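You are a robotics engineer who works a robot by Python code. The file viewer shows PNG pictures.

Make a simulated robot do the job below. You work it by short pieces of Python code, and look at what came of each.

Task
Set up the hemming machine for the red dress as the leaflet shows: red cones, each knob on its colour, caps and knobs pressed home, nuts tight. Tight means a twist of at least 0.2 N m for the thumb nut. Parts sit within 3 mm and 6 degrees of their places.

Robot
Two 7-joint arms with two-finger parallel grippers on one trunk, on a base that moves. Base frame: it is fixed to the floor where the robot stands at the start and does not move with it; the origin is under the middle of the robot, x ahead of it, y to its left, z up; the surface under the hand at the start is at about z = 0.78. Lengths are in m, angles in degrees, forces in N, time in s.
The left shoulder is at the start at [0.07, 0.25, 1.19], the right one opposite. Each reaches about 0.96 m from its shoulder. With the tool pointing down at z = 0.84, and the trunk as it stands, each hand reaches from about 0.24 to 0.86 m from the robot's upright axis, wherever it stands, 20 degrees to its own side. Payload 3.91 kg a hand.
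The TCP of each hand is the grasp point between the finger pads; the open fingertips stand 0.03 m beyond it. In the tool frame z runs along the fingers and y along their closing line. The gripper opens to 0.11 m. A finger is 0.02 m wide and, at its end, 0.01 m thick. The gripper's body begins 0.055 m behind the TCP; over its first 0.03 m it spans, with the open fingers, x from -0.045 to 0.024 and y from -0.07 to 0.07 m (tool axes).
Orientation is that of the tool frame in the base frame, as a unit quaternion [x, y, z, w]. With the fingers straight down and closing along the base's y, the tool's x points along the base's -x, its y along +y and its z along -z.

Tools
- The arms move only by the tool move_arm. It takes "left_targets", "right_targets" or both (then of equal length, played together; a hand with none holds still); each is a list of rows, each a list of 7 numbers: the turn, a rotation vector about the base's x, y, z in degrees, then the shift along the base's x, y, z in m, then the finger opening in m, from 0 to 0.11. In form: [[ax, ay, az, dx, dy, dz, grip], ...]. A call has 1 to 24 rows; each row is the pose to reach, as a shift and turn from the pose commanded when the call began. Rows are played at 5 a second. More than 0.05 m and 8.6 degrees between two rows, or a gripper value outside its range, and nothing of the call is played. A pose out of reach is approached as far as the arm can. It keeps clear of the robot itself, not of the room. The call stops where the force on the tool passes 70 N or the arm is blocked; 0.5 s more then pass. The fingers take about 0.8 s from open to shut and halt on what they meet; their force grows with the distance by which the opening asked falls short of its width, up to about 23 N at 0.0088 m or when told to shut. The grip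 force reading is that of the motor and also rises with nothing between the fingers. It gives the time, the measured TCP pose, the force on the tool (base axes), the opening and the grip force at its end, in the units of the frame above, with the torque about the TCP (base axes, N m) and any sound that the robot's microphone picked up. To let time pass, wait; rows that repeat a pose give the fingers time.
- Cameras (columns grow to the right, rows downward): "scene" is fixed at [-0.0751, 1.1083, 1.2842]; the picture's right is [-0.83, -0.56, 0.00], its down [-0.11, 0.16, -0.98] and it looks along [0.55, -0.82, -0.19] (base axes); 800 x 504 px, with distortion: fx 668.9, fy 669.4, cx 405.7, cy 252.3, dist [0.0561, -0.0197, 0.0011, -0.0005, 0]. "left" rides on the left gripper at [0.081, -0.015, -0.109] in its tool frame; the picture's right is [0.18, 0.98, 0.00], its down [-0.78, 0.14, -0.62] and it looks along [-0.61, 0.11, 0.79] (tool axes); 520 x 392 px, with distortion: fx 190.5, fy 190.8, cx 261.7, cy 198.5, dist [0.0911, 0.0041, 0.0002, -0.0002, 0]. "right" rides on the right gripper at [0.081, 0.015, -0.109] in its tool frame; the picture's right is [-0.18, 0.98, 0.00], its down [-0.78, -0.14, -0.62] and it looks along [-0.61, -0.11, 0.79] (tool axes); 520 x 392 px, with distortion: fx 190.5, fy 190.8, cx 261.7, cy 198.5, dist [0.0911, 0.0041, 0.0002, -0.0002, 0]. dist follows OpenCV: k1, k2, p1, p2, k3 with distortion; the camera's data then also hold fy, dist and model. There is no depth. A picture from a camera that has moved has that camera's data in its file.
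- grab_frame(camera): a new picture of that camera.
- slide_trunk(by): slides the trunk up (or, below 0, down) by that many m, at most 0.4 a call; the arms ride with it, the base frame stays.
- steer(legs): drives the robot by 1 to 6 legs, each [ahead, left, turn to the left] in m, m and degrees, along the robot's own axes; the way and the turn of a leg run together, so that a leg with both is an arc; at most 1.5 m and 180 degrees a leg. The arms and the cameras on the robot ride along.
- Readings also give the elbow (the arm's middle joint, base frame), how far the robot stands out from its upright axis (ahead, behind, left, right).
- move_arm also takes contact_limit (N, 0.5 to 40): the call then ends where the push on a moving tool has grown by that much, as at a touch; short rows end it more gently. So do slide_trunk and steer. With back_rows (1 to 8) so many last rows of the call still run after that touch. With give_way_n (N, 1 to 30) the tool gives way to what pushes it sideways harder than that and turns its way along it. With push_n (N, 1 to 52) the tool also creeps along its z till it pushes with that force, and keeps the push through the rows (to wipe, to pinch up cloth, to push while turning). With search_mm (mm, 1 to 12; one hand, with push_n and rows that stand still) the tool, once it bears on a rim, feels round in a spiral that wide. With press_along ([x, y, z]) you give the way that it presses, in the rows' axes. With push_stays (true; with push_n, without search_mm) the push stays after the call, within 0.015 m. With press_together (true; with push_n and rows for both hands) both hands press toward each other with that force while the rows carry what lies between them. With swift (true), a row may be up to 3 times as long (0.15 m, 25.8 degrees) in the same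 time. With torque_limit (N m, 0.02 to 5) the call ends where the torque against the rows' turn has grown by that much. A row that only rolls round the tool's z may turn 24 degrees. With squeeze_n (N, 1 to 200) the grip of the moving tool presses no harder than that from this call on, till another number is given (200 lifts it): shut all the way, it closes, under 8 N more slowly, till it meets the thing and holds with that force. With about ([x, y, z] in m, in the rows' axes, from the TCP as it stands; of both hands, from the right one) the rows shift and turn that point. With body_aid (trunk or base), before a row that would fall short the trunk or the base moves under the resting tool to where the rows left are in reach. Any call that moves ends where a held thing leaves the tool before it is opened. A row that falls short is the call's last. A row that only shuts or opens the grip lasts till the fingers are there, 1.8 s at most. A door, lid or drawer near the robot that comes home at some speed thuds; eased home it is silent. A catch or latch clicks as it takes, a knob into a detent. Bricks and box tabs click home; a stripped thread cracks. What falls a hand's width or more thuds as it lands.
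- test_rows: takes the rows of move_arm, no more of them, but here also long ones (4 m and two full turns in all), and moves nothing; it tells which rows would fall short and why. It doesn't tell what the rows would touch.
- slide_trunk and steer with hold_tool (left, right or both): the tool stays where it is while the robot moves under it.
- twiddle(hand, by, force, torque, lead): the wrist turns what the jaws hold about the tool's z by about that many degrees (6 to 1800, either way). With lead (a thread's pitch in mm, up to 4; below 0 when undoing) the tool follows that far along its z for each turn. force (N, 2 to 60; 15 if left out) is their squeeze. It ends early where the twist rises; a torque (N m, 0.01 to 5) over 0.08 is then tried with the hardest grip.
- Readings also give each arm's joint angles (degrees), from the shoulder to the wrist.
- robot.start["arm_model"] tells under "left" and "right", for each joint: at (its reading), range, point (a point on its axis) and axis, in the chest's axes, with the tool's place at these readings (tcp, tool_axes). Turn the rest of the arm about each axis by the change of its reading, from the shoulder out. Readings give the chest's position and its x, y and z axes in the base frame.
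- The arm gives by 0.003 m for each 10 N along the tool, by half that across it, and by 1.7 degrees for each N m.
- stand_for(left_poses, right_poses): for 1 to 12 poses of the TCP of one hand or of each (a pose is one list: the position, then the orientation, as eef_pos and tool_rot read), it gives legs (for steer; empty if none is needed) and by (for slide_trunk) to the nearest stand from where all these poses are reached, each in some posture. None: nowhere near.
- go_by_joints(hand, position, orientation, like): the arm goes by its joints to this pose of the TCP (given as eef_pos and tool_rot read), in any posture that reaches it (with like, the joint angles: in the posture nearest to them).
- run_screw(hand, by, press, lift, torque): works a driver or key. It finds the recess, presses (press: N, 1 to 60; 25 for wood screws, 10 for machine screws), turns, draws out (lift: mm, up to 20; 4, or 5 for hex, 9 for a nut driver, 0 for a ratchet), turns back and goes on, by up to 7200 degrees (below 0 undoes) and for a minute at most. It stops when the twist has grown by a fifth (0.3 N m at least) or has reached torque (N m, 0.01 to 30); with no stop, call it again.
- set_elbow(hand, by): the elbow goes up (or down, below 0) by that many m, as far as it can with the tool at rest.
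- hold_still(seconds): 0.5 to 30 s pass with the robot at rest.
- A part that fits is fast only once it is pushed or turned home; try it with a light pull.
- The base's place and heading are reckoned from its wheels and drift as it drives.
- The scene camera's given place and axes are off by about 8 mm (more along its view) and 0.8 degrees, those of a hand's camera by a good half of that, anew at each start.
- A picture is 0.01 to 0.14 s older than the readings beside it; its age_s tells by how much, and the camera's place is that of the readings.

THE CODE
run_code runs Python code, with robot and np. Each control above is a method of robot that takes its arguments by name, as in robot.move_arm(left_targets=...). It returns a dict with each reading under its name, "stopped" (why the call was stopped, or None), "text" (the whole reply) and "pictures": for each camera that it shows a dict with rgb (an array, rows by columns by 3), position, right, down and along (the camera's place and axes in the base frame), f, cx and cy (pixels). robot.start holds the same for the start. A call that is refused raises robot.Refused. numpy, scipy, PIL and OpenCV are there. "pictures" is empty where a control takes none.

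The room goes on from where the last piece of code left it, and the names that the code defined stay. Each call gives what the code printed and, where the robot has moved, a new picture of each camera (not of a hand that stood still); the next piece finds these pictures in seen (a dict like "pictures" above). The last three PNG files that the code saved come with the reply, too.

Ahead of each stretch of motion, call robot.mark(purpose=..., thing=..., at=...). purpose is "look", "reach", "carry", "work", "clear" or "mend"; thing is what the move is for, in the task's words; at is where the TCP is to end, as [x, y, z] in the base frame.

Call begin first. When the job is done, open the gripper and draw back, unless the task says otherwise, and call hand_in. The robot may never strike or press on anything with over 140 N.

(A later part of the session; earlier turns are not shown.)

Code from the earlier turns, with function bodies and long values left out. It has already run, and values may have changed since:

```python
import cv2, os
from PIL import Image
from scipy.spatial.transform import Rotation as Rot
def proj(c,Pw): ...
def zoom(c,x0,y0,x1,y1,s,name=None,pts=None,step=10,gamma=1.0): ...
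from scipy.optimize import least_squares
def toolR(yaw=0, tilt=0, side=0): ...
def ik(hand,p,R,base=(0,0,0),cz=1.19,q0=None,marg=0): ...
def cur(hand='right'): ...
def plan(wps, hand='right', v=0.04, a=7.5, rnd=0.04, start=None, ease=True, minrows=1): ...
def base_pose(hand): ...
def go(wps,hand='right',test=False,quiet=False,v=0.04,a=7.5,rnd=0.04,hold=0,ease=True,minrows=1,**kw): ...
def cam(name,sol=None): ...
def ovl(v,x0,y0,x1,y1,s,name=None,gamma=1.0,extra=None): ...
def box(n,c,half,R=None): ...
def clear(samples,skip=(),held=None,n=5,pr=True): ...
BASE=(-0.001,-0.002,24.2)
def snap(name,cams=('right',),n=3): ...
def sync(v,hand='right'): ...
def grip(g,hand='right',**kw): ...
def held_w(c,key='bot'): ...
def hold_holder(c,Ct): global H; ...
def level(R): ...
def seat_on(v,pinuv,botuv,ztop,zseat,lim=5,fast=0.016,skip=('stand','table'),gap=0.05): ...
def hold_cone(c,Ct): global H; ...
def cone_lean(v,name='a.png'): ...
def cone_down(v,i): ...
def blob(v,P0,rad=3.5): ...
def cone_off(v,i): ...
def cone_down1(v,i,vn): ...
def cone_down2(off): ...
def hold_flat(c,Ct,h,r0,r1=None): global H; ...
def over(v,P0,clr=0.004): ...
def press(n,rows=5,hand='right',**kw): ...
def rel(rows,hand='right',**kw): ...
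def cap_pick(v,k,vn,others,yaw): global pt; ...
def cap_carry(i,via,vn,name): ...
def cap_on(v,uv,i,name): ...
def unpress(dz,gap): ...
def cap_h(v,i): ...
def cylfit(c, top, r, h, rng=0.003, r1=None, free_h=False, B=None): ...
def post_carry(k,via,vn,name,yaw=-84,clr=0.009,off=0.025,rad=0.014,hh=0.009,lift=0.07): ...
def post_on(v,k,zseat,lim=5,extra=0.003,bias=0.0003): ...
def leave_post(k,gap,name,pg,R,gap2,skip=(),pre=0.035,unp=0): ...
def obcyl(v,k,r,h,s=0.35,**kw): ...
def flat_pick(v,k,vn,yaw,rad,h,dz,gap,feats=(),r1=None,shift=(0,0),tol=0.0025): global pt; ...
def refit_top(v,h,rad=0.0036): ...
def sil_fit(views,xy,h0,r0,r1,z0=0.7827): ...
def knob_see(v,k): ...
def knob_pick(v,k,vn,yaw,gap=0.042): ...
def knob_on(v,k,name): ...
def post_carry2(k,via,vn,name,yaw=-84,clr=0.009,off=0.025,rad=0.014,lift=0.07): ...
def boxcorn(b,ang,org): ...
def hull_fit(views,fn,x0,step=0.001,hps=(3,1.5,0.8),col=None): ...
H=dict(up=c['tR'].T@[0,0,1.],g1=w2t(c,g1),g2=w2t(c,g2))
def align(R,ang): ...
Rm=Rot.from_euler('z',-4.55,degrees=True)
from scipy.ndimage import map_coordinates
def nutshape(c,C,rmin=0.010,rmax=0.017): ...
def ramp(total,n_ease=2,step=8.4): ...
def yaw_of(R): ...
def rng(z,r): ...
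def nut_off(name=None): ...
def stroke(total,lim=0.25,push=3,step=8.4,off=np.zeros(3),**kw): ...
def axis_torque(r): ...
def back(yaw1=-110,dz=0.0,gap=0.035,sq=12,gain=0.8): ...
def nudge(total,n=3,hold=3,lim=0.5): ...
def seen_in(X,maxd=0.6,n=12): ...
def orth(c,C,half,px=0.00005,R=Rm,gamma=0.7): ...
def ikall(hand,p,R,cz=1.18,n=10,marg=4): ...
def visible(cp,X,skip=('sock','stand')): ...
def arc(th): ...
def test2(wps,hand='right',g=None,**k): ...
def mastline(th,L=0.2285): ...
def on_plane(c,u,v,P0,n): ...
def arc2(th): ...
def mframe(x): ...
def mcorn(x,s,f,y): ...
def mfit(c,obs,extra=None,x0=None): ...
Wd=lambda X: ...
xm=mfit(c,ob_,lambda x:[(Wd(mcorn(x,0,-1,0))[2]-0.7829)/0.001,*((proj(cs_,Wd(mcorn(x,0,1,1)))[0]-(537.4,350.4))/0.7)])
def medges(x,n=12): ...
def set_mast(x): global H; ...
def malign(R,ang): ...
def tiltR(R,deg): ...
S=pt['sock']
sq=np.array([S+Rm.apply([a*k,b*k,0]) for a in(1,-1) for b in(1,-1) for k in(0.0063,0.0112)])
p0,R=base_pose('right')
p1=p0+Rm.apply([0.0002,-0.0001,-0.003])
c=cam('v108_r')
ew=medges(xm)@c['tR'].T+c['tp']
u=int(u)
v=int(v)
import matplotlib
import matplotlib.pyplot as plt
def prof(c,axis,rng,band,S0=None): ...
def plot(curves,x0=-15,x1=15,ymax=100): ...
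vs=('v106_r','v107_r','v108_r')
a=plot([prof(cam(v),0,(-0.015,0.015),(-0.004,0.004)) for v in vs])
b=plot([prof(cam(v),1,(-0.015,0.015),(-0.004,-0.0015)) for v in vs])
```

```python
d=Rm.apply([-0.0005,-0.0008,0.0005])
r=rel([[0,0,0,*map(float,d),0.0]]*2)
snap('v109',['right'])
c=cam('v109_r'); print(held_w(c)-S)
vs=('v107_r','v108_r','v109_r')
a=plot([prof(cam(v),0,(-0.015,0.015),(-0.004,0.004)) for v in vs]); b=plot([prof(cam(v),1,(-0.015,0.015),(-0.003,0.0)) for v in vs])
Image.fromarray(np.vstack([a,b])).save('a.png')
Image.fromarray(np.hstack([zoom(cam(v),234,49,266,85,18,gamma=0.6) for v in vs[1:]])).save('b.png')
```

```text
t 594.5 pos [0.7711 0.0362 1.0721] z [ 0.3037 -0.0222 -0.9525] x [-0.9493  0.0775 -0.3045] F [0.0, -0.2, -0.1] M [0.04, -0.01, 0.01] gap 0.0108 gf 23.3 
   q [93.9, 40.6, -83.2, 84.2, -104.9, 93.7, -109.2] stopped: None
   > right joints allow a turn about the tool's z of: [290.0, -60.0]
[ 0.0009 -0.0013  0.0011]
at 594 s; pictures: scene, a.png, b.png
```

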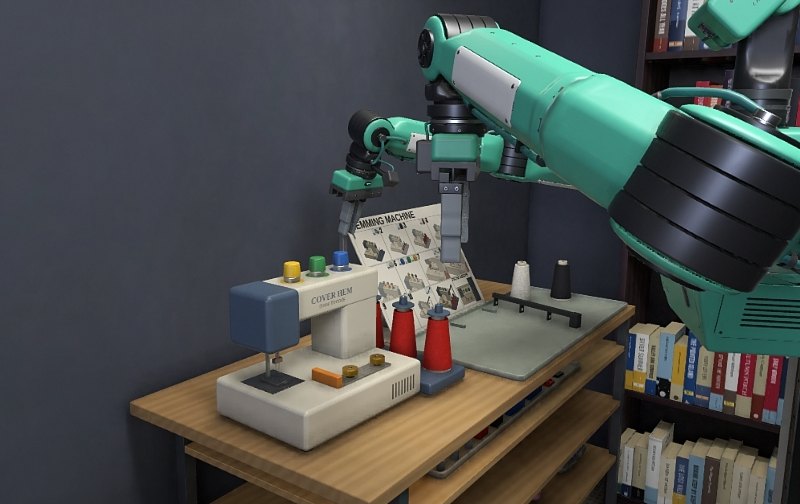

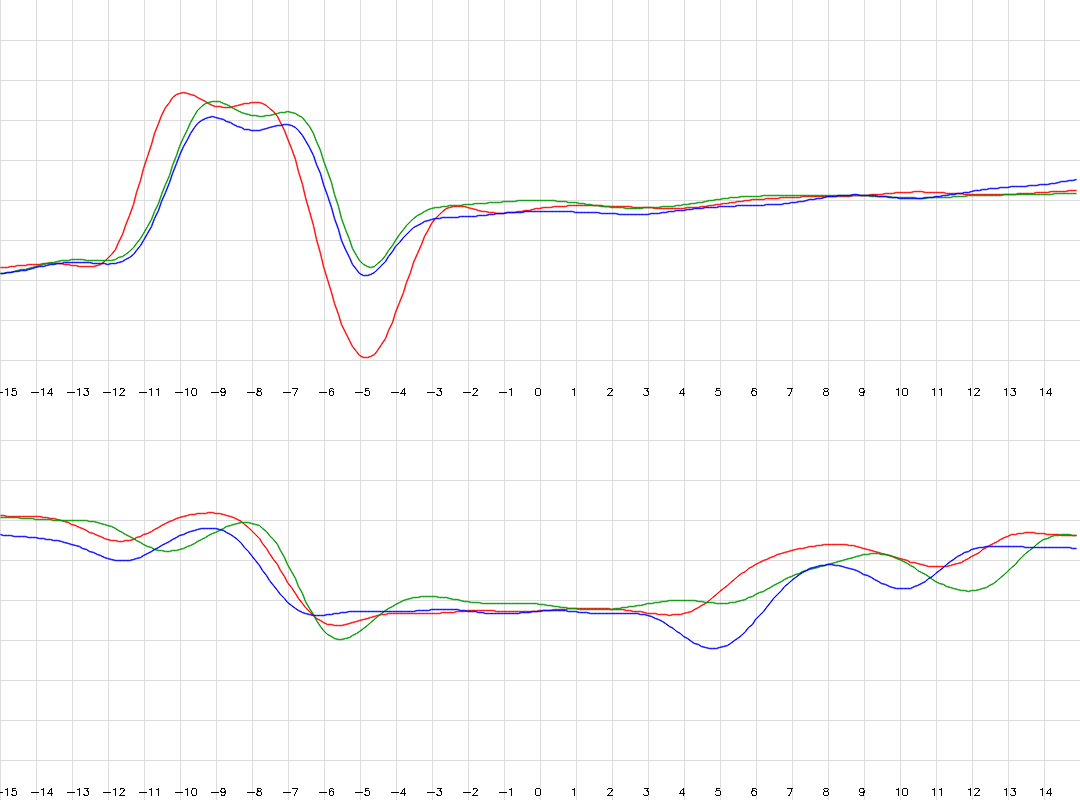

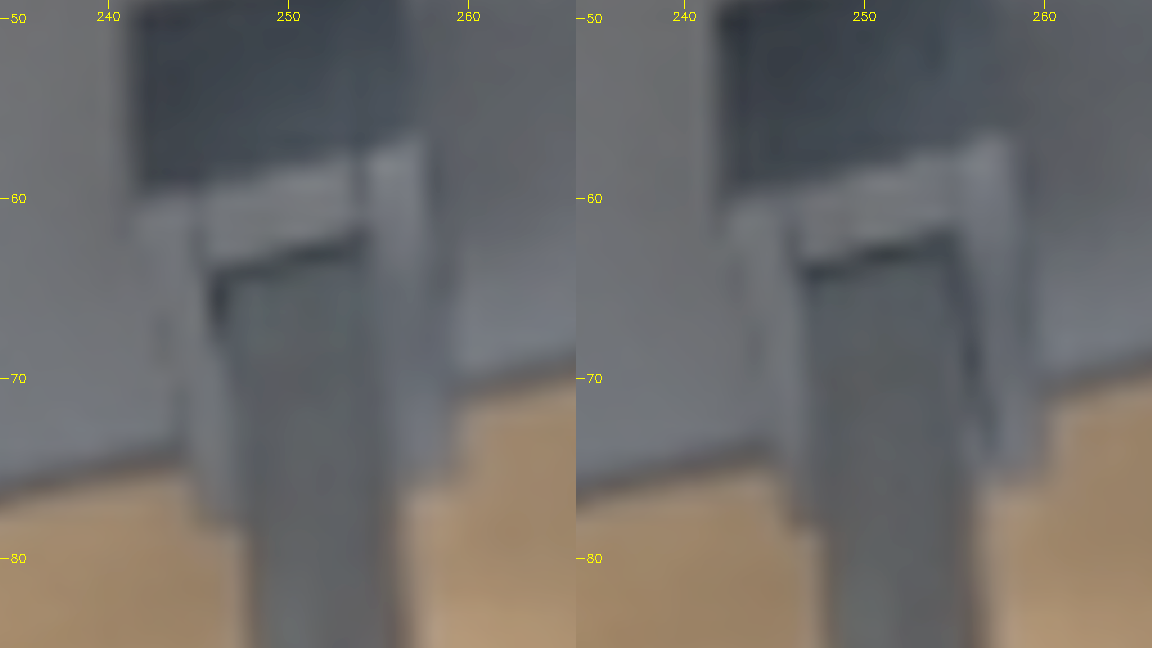

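```python
p,R=cur(); a=R.apply(H['bot'])
ax=Rm.apply([-3.0,-3.0,0])   # top leans to -x,+y
print(Rot.from_rotvec(np.radians(ax)).apply([0,0,1]))
def rw(f,dx,dy,dz=0): return [*map(float,ax*f),*map(float,Rm.apply([dx,dy,dz])),0.0]
rows=[rw(0.3,0.0001,-0.0001,0.0005),rw(0.7,0.0003,-0.0003,0.001),rw(1,0.0004,-0.0004,0.001),rw(1,0.0004,-0.0004,0.001)]
rows+=[rw(1,0.0004-0.0005*i,-0.0004+0.0005*i,0.001) for i in range(1,6)]; rows+=[rows[-1]]
r=rel(rows,about=[float(x) for x in a],push_n=2,press_along=[0,0,-1])
snap('v110',['right'])
c=cam('v110_r'); print(held_w(c)-S)
Image.fromarray(np.hstack([zoom(cam(v),232,49,268,89,16,gamma=0.6) for v in ('v109_r','v110_r')])).save('b.png')
```

```text
[-0.048   0.0563  0.9973]
t 596.9 pos [0.7592 0.051  1.0651] z [ 0.3492 -0.0797 -0.9337] x [-0.9334  0.0586 -0.3541] F [0.9, -1.5, 0.7] M [-0.24, -0.15, -0.03] gap 0.0108 gf 22.7 
   q [94.2, 38.6, -85.2, 86.4, -108.4, 95.1, -105.8] stopped: None
   > right joints allow a turn about the tool's z of: [290.0, -60.0]
[-0.0001 -0.0002 -0.0041]
at 597 s; pictures: scene, right, b.png
```

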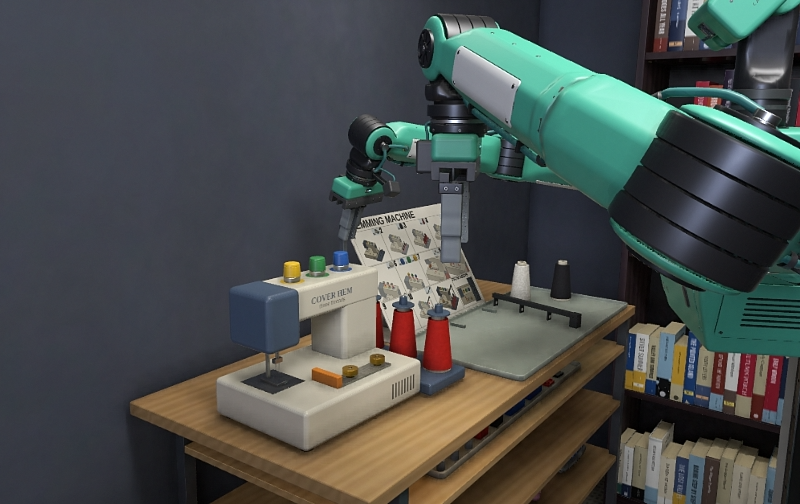

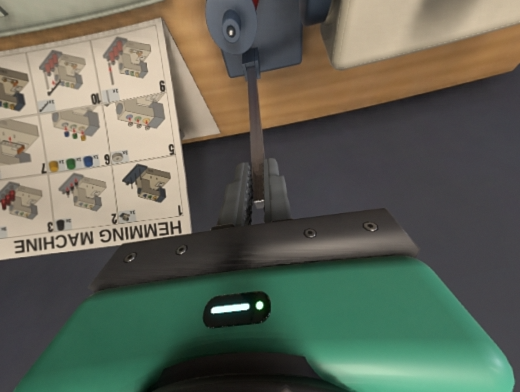

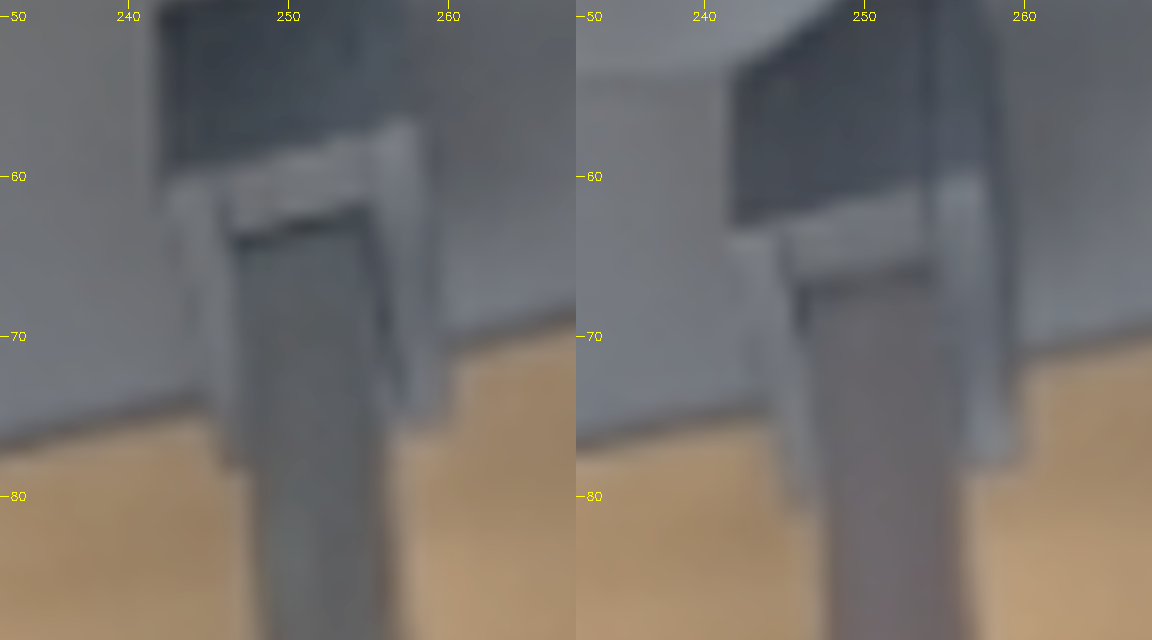

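```python
p,R=cur(); a=R.apply(H['bot'])
def rw2(f,dz): return [*map(float,-ax*f),*map(float,Rm.apply([0.0013*f,-0.0015*f,dz])),0.0]
rows=[rw2(0.3,-0.0005),rw2(0.7,-0.0015),rw2(1,-0.003)]+[rw2(1,-0.003-0.0036*i) for i in range(1,10)]
r=rel(rows,about=[float(x) for x in a],contact_limit=6)
snap('v111',['right','scene'])
c=cam('v111_r'); print(held_w(c),held_w(c)-S)
u,v=proj(c,S)[0]; u=int(u); v=int(v)
Image.fromarray(zoom(c,u-30,v-30,u+30,v+30,12,gamma=0.6)).save('b.png')
```

```text
t 600.2 pos [0.7691 0.0365 1.0373] z [ 0.3059 -0.0147 -0.9519] x [-0.9486  0.0806 -0.3061] F [-0.5, 0.2, -0.4] M [0.02, -0.06, 0.0] gap 0.0108 gf 22.7 
   q [90.9, 41.5, -84.0, 85.7, -106.7, 90.6, -107.8] stopped: stopped in row 12 (right hand): the force on the tool changed by as much as was asked; the commanded pose now lies on the row's line, as far along as the tool got
   > right joints allow a turn about the tool's z of: [290.0, -60.0]
   > stopped in row 12 (right hand): the force on the tool changed by as much as was asked; the commanded pose now lies on the row's line, as far along as the tool got
[0.7869 0.0368 0.8092] [ 0.0003  0.0004 -0.0339]
at 600 s; pictures: scene, right, b.png
```

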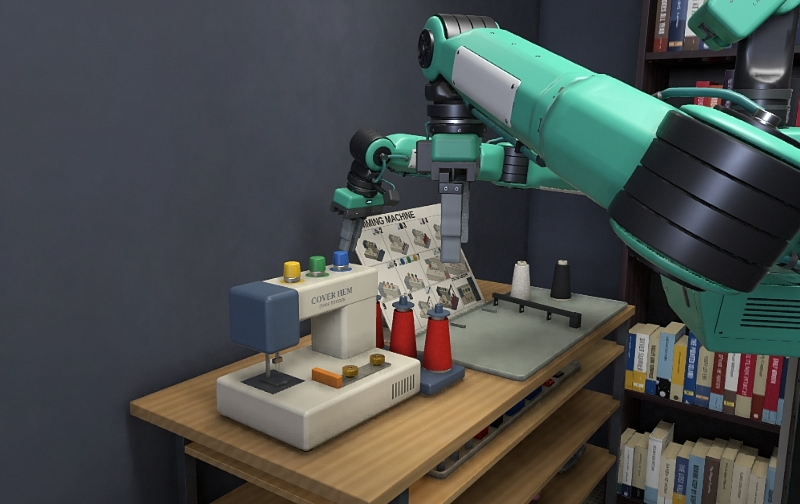

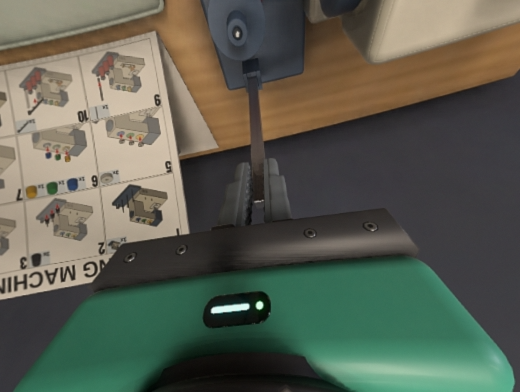

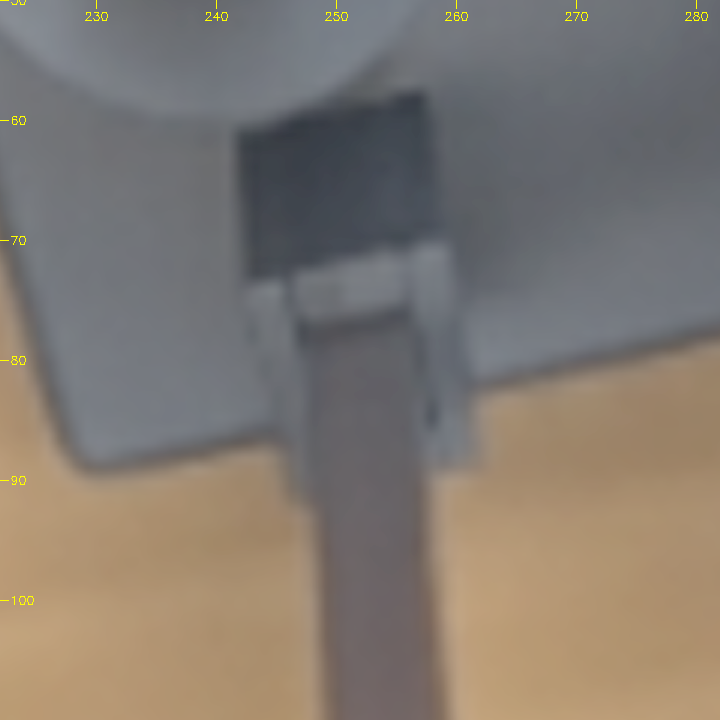

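```python
robot.mark(purpose='work',thing='mast',at=[float(x) for x in cur()[0]])
r=press(9,rows=4,press_along=[0,0,-1])
print([l for l in r['text'].split('\n') if not l.startswith(('left','right','chest','stands','trunk','robot'))])
snap('v112',['right','scene'])
c=cam('v112_r'); print(held_w(c),held_w(c)-S)
Image.fromarray(np.hstack([zoom(cam(v),235,55,275,100,12,gamma=0.6) for v in('v111_r','v112_r')])).save('a.png')
Image.fromarray(np.hstack([zoom(cam(v),238,175,278,220,12,gamma=0.6) for v in('v111_r','v112_r')])).save('b.png')
```

```text
t 601.1 pos [0.7699 0.037  1.037 ] z [ 0.3018 -0.0227 -0.9531] x [-0.9496  0.0814 -0.3026] F [-0.3, 0.1, 9.0] M [-0.09, -0.06, -0.02] gap 0.0108 gf 23.1 
   q [90.9, 41.0, -84.1, 85.1, -106.8, 90.8, -107.9] stopped: None
   > right joints allow a turn about the tool's z of: [290.0, -60.0]
['t: 601.1']
[0.7862 0.036  0.8087] [-0.0003 -0.0003 -0.0343]
at 601 s; pictures: scene, a.png, b.png
```

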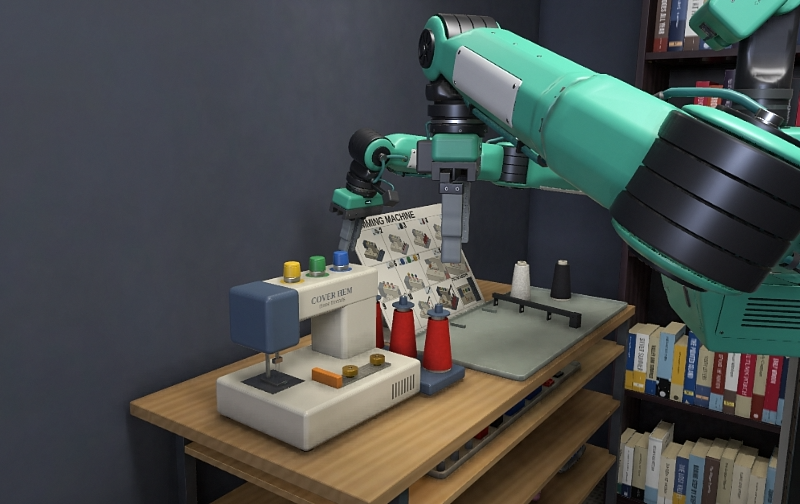

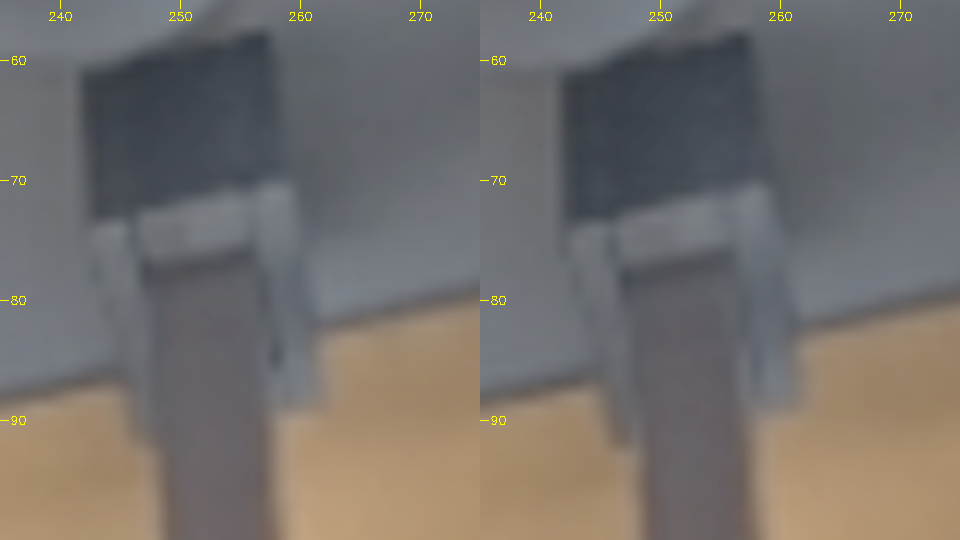

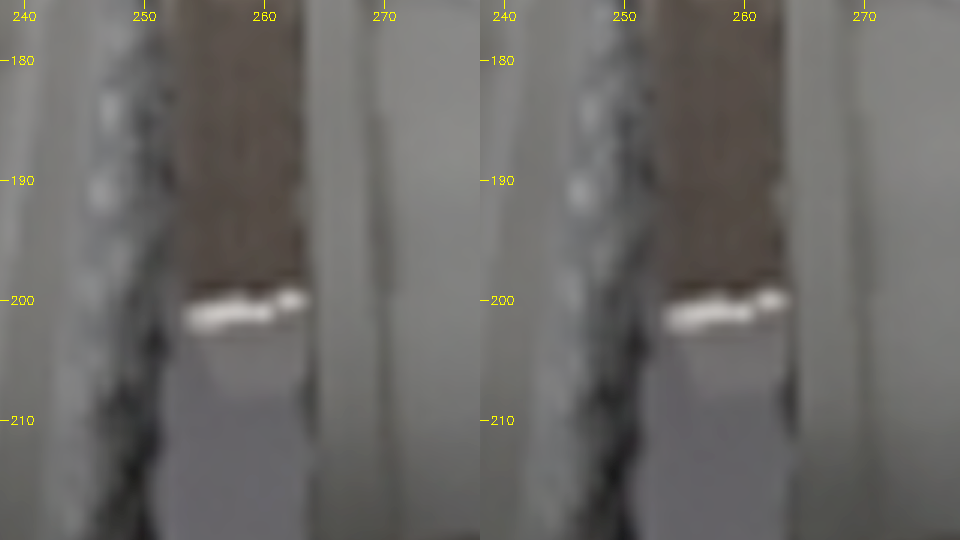

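```python
B0=np.array([0.437,-0.43,0.81])
L=seen_in(B0,n=12); print(L)
ims=[]
for d,v,u,w in L:
    s=45 if d<0.2 else 30
    im=zoom(cam(v),u-s,w-s,u+s,w+s,150/s,gamma=0.5); cv2.putText(im,v,(5,290),0,0.5,(255,255,0),1); ims.append(im)
while len(ims)%4: ims.append(ims[0]*0)
Image.fromarray(np.vstack([np.hstack(ims[i:i+4]) for i in range(0,len(ims),4)])).save('a.png')
Image.fromarray(zoom(cam('v106_s'),480,280,595,345,10,gamma=0.5)).save('b.png')
im=zoom(cam('v112_r'),10,35,170,135,7,step=0); Image.fromarray(im[::-1,::-1]).save('c.png')
```

```text
[(np.float64(0.181), 'v91_r', 115, 76), (np.float64(0.21), 'v90_r', 149, 91), (np.float64(0.248), 'v12_r', 37, 238), (np.float64(0.403), 'v104_r', 77, 91), (np.float64(0.404), 'v105_r', 77, 91), (np.float64(0.454), 'v0_r', 222, 110)]
at 601 s; pictures: a.png, b.png, c.png
```

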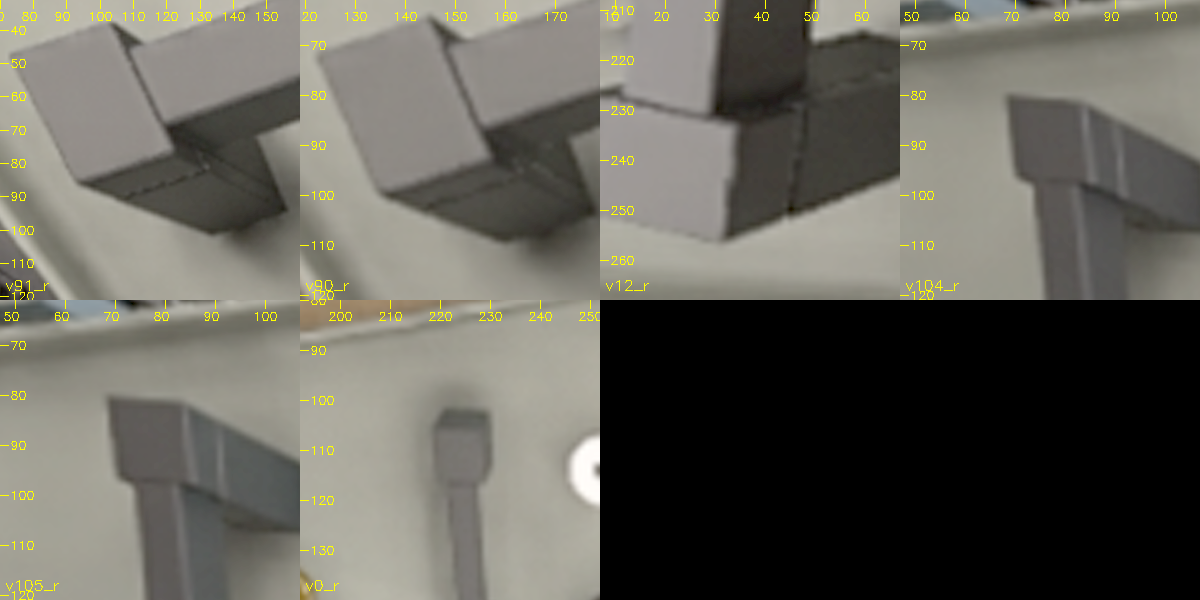

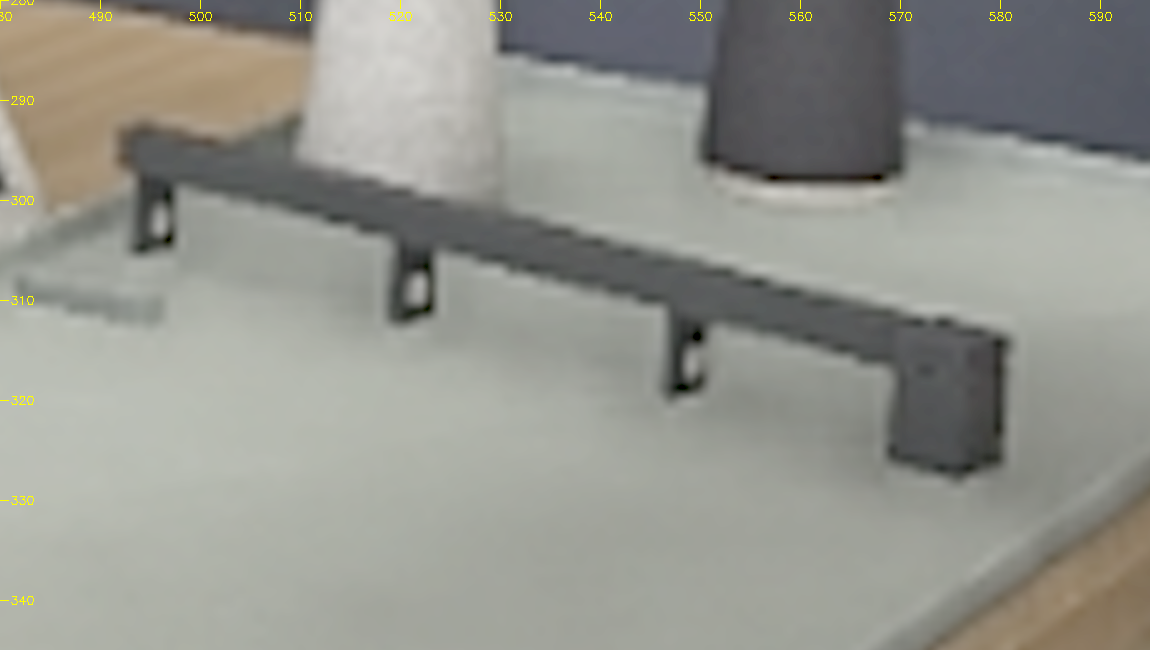

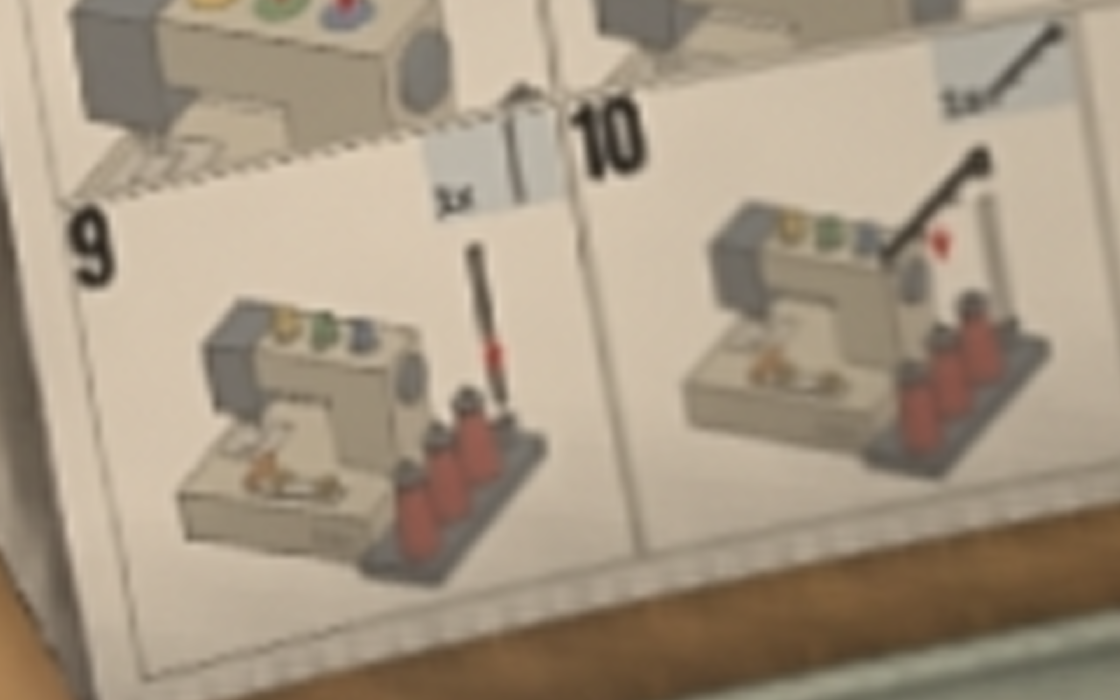

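```python
a=zoom(cam('v91_r'),65,28,170,108,9,gamma=0.55); Image.fromarray(a).save('a.png')
b=zoom(cam('v90_r'),115,55,190,118,12,gamma=0.55); Image.fromarray(b).save('b.png')
d=zoom(cam('v105_r'),55,70,135,285,5,gamma=0.55); e=zoom(cam('v105_r'),62,72,116,118,11,gamma=0.55)
f=zoom(cam('v105_r'),72,235,126,283,11,gamma=0.55)
pad=np.zeros((d.shape[0]-e.shape[0]-f.shape[0],e.shape[1],3),np.uint8)
Image.fromarray(np.hstack([d,np.vstack([e,f,pad])])).save('c.png')
```

```text
at 601 s; pictures: a.png, b.png, c.png
```

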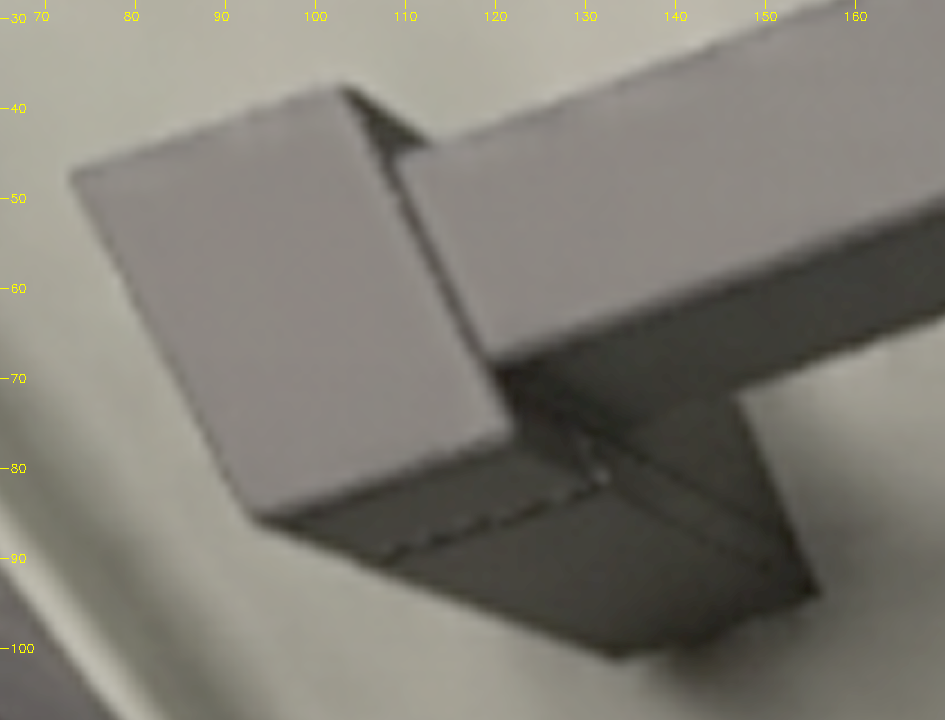

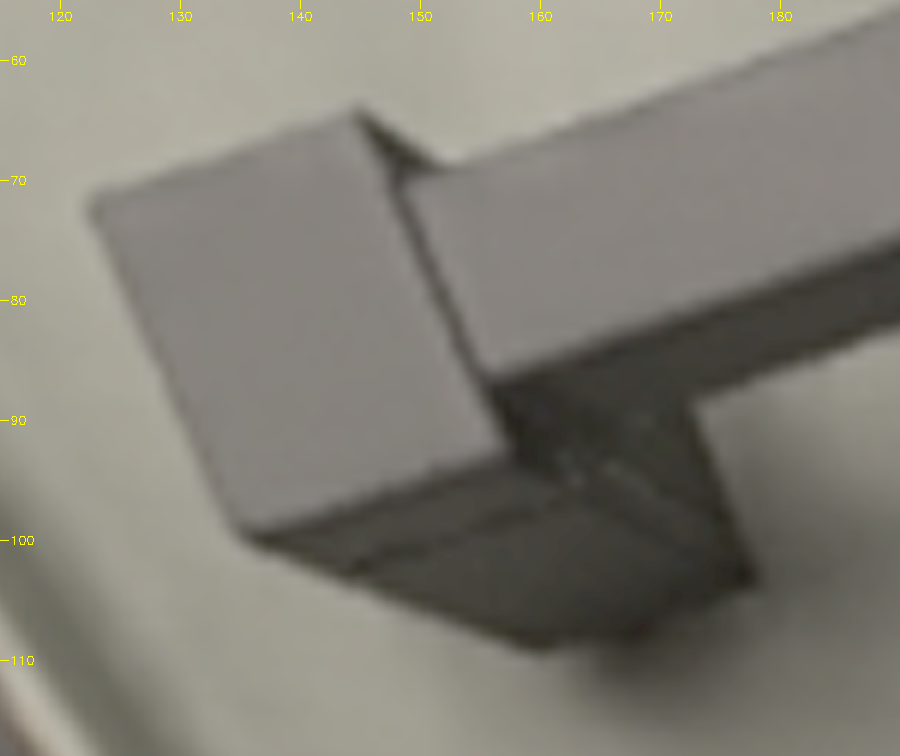

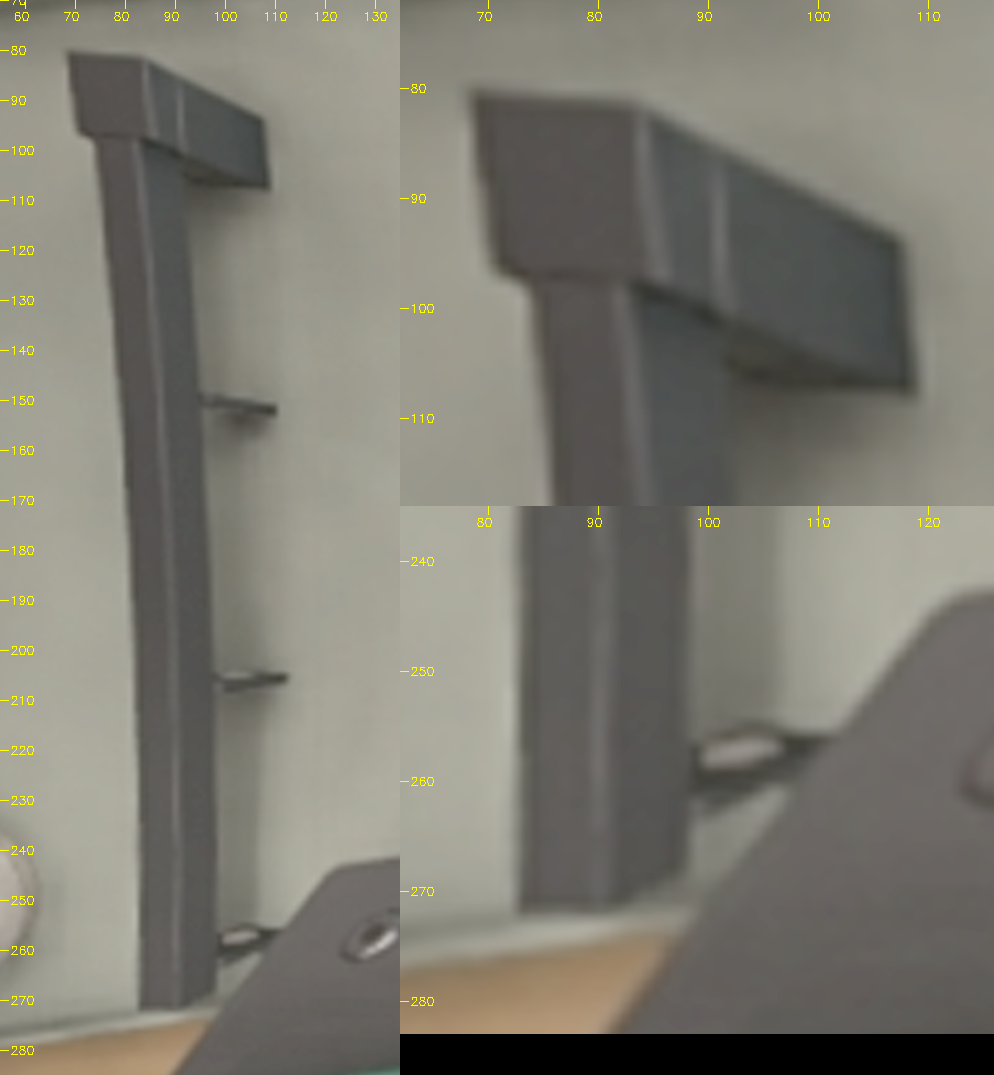

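```python
def bpt(g,k):
    w,hb,hl,wb,dt,Lb,tb=g
    t,a,b=k
    if t=='t': return np.array([a*w/2,b*w/2,0])
    if t=='b': return np.array([a*w/2,b*w/2,-hb])
    if t=='l': return np.array([a*w/2,b*w/2,-hl])
    if t=='r': return np.array([w/2,b*wb/2,-dt])
    if t=='e': return np.array([Lb,b*wb/2,-dt-(tb if a<0 else 0)])
def bR(x): return Rot.from_euler('ZYX',x[3:6],degrees=True)
BO={'v91_r':{('t',-1,1):(72.8,47.2),('t',1,1):(102.6,37.2),('t',1,-1):(122.6,76.2),('t',-1,-1):(93,85.6),('b',-1,-1):(133.5,101.6),('b',1,-1):(156.5,94.2),('l',1,-1):(132.5,81.5),('r',0,1):(108.6,45.4),('r',0,-1):(119.8,68.7)},
'v90_r':{('t',-1,1):(122.2,71.6),('t',1,1):(144.7,63.9),('t',1,-1):(157.8,92.6),('t',-1,-1):(134.9,99.5),('b',-1,-1):(159.7,109.7),('b',1,-1):(178.2,103.6),('l',1,-1):(164,96.2),('r',0,1):(148.4,70.3),('r',0,-1):(155.6,86.5)},
'v105_r':{('t',-1,-1):(68.4,80.3),('t',-1,1):(83.8,81.3),('t',1,1):(85.6,98),('t',1,-1):(70.7,96.6),('b',-1,1):(107.7,93.7),('b',1,1):(108.9,107.7),('l',-1,1):(90.8,85.7),('e',1,-1):(82.8,272),('e',1,1):(90.6,271.9),('e',-1,1):(98.3,268.2)},
'v106_s':{('e',1,1):(492.0,293.6),('t',-1,-1):(581,314),('b',-1,1):(575.8,328)}}
def bres(z):
    x,g=z[:6],z[6:13]; out=[]
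    for i,(v,o) in enumerate(BO.items()):
        c=cam(v); sh=z[13+3*i:16+3*i]
        for k,uv in o.items(): out+=list((proj(c,x[:3]+bR(x).apply(bpt(g,k))+sh)[0]-uv)/0.5)
        out+=list(sh/0.0008)
    out.append(x[5]/0.3); out.append((x[2]-g[1]-0.7827)/0.0006)
    return out
z0=np.r_[0.437,-0.43,0.82,-12.5,0,0,0.021,0.036,0.01,0.012,0.001,0.255,0.01,np.zeros(12)]
s=least_squares(bres,z0,x_scale=[.001]*3+[1]*3+[.001]*19); xb,gb=s.x[:6],s.x[6:13]
print(np.round(xb,4),np.round(gb,4),np.round(s.x[13:],4),np.round(np.abs(s.fun).max(),1),np.round(np.sqrt(np.mean(s.fun**2)),2))
print(np.round(np.sqrt(np.diag(np.linalg.inv(s.jac.T@s.jac)))[:13],4))
for uv in((110.3,152),(112.6,205.7)):
    X=on_plane(cam('v105_r'),*uv,xb[:3]+bR(xb).apply([0,0.006,0]),bR(xb).apply([0,1,0])); print(np.round(bR(xb).inv().apply(X-xb[:3]),4))
```

```text
[  0.437   -0.4247   0.8158 -13.0893  -0.1847  -0.1249] [0.0197 0.033  0.0086 0.0115 0.0005 0.2531 0.0109] [-0.0003  0.0004  0.0008 -0.0002 -0.0003  0.0001  0.0007 -0.     -0.0005
 -0.0002 -0.0001 -0.0001] 1.9 0.6
[0.0005 0.0005 0.0005 0.2185 0.2336 0.2328 0.0001 0.0003 0.0003 0.0003
 0.0002 0.0009 0.0008]
[ 0.0751  0.006  -0.0349]
[ 0.1605  0.006  -0.0354]
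at 601 s; pictures: none, as the robot has not moved
```

```python
MT=np.r_[S[:2],1.036]
box('mastup',[S[0],S[1],0.9215],[0.006,0.006,0.1145],Rm)
Rb_=bR(xb); e1=Rb_.apply([1,0,0])
box('bar',xb[:3]+Rb_.apply([0.131,0,-0.0055]),[0.122,0.006,0.005],Rb_); box('blk',xb[:3]+[0,0,-0.0165],[0.01,0.01,0.0165],Rb_)
Rp=toolR(xb[3],0); pg=xb[:3]+e1*0.03; pg[2]=0.831
print(pg,ik('right',pg,Rp,BASE,cz=1.18,q0=[60,100,-90,110,-80,80,-140]))
for tl,sd in((0,0),(-6,0),(-6,6),(-6,-6)):
    R=toolR(-184.55,tl,sd); p=MT+Rm.apply([-0.03,0,0.06]); q,e=ik('right',p,R,BASE,cz=1.18,q0=[95,35,-85,80,-105,100,60]); print(tl,sd,np.round(q),round(e,2),np.round(R.apply([0,0,-1]),2))
p0,R0=cur()
W1=[(p0+[-0.010,0.001,0.045],R0,0.034,0.02),(np.array([0.68,-0.06,1.09]),toolR(-6,10),0.034),(np.array([0.52,-0.33,0.97]),toolR(-11,2),0.032),(pg+[0.003,0.008,0.075],Rp,0.03),(pg+[0,0,0.035],Rp,0.03,0.02)]
sm=plan(W1,'right',start=(p0,R0,0.034)); clear(sm)
t=test2(W1+[(pg,Rp)],g=0.034)
```

```text
[ 0.4662 -0.4315  0.831 ] (array([  61.3011,  112.0878,  -99.5023,  122.1137, -101.0939,   54.0158,
       -130.0284]), np.float64(0.00022354182615316262))
0 0 [ 93.  36. -79.  73. -91. 103.  65.] 0.0 [0. 0. 1.]
-6 0 [ 93.  38. -80.  78. -96. 100.  68.] 0.0 [-0.1   0.01  0.99]
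-6 6 [ 94.  35. -82.  75. -97. 105.  67.] 0.0 [-0.1   0.11  0.99]
-6 -6 [ 92.  40. -78.  80. -94.  96.  68.] 0.0 [-0.11 -0.1   0.99]
clear [(10.3, 'mastup', 'fing', 0), (22.4, 'bar', 'fing', 20), (23.3, 'blk', 'fing', 20), (54.5, 'table', 'fing', 20), (62.8, 'arm', 'fing', 0)]
22 rows; every row is in reach
at 601 s; pictures: scene
```

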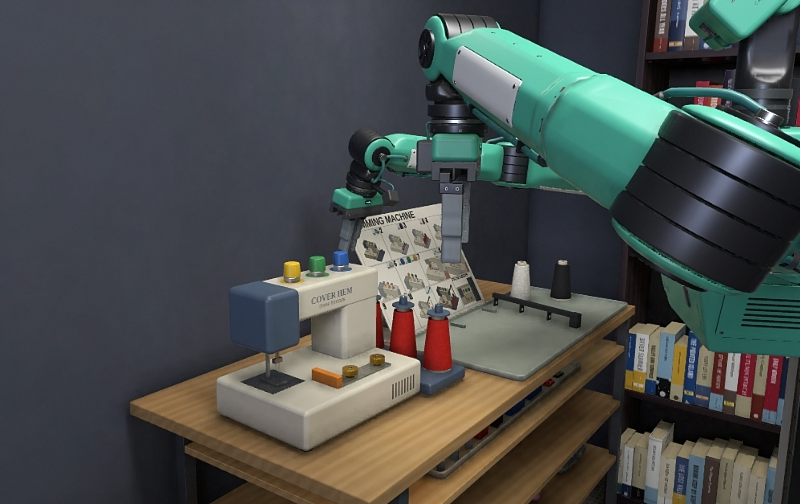

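```python
robot.mark(purpose='clear',thing='mast',at=[float(x) for x in W1[0][0]])
r=unpress(0.005,0.034)
robot.mark(purpose='reach',thing='thread bar',at=[float(x) for x in pg])
r=go(W1)
snap('v113',['right','scene'])
c=cam('v113_r')
def bar_pts(x=None,g=None):
    g=gb if g is None else g
    ks=[(t,a,b) for t in 'tb' for a in(1,-1) for b in(1,-1)]+[('r',0,1),('r',0,-1),('e',1,1),('e',1,-1)]
    return np.array([bpt(g,k) for k in ks])
ovl('v113_r',215,95,305,225,8,'a.png',extra=xb[:3]+Rb_.apply(bar_pts()),gamma=0.55)
cs_=cam('v113_s'); u,v=proj(cs_,MT)[0]; print(u,v)
Image.fromarray(zoom(cs_,int(u)-20,int(v)-15,int(u)+20,int(v)+25,20,gamma=0.6,pts=proj(cs_,np.array([MT+Rm.apply([a*0.006,b*0.006,0]) for a in(1,-1) for b in(1,-1)])))).save('b.png')
```

```text
t 602.2 pos [0.77   0.0366 1.0369] z [ 0.2999 -0.0224 -0.9537] x [-0.9504  0.0795 -0.3008] F [-1.1, 0.4, -0.3] M [-0.01, 0.01, 0.03] gap 0.0339 gf 0.0 
   q [91.0, 41.1, -84.1, 85.3, -106.7, 90.9, -107.9] stopped: None
   > right joints allow a turn about the tool's z of: [290.0, -60.0]
t 606.9 pos [ 0.4654 -0.4317  0.8651] z [-0.002   0.0002 -1.    ] x [-0.974   0.2264  0.002 ] F [0.1, 0.3, 0.0] M [-0.02, 0.01, -0.02] gap 0.0299 gf 0.1 
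   q [76.8, 117.7, -101.4, 124.8, -98.4, 67.6, -134.6] stopped: None
   > right joints allow a turn about the tool's z of: [310.0, -30.0]
342.9418812573924 235.71982572546585
at 607 s; pictures: scene, right, a.png, b.png
```

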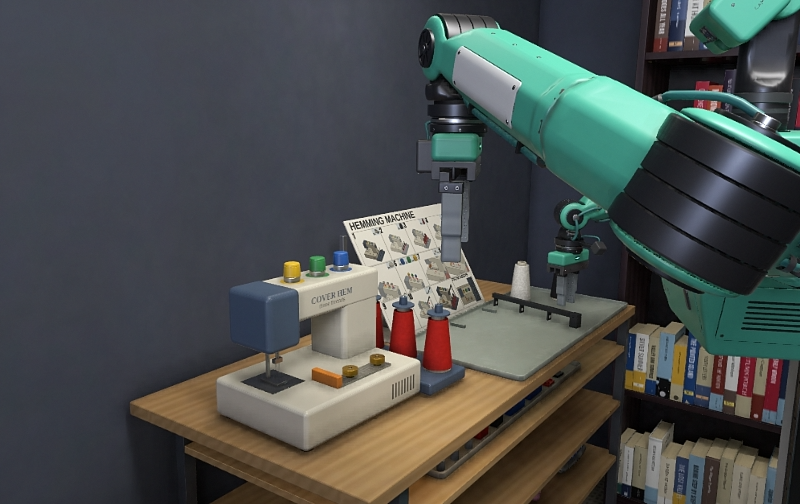

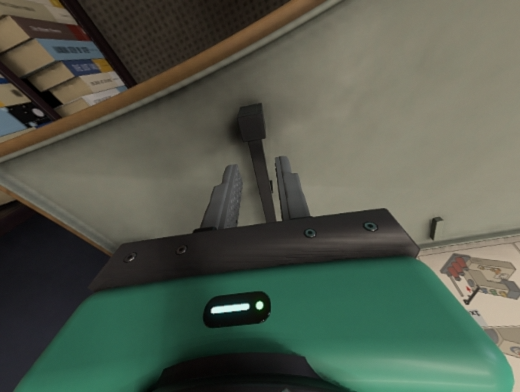

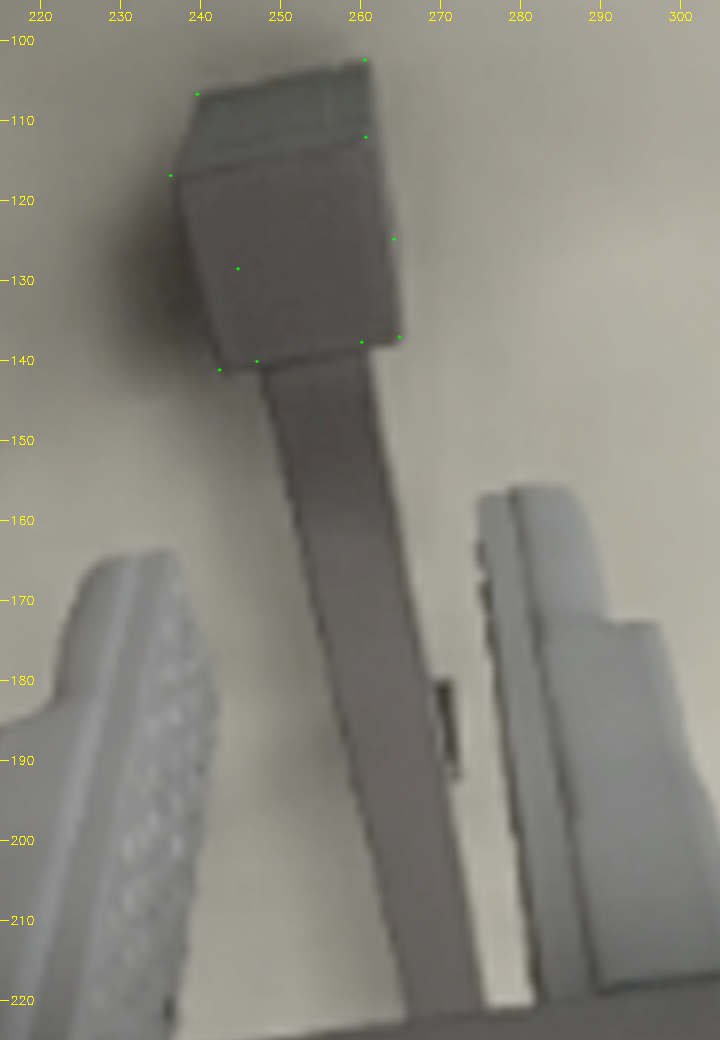

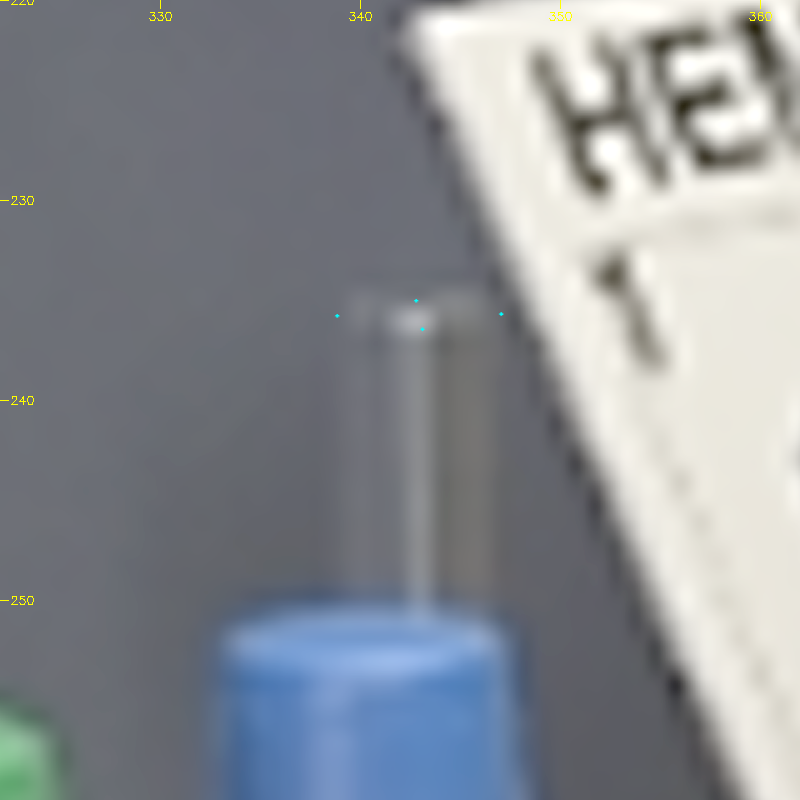

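```python
sync('v113_r')
pg2=pg+Rb_.apply([0.0002,0.0005,0])
r=go([(pg2+[0,0,0.016],Rp,0.024,0.012),(pg2,Rp,0.022,0.007)],rnd=0.005,contact_limit=6)
if not r['stopped']: r=grip(0.0)
snap('v114',['right','scene'])
c=cam('v114_r')
ovl('v114_r',220,90,285,170,13,'a.png',extra=xb[:3]+Rb_.apply(bar_pts()),gamma=0.55)
```

```text
t 608.9 pos [ 0.467  -0.432   0.8315] z [ 0.  0. -1.] x [-0.974   0.2264  0.    ] F [-0.4, 0.1, 0.7] M [0.01, 0.01, 0.0] gap 0.0221 gf 0.1 
   q [75.1, 114.9, -105.9, 122.7, -101.4, 61.9, -132.9] stopped: None
   > right joints allow a turn about the tool's z of: [310.0, -40.0]
t 609.4 pos [ 0.4667 -0.4315  0.8304] z [ 0.0044  0.0035 -1.    ] x [-0.9745  0.2245 -0.0035] F [-0.3, -0.6, 0.9] M [0.02, 0.04, 0.01] gap 0.0111 gf 22.4 
   q [75.2, 115.2, -106.0, 122.9, -101.3, 61.5, -133.1] stopped: None
   > right joints allow a turn about the tool's z of: [310.0, -40.0]
at 609 s; pictures: scene, right, a.png
```

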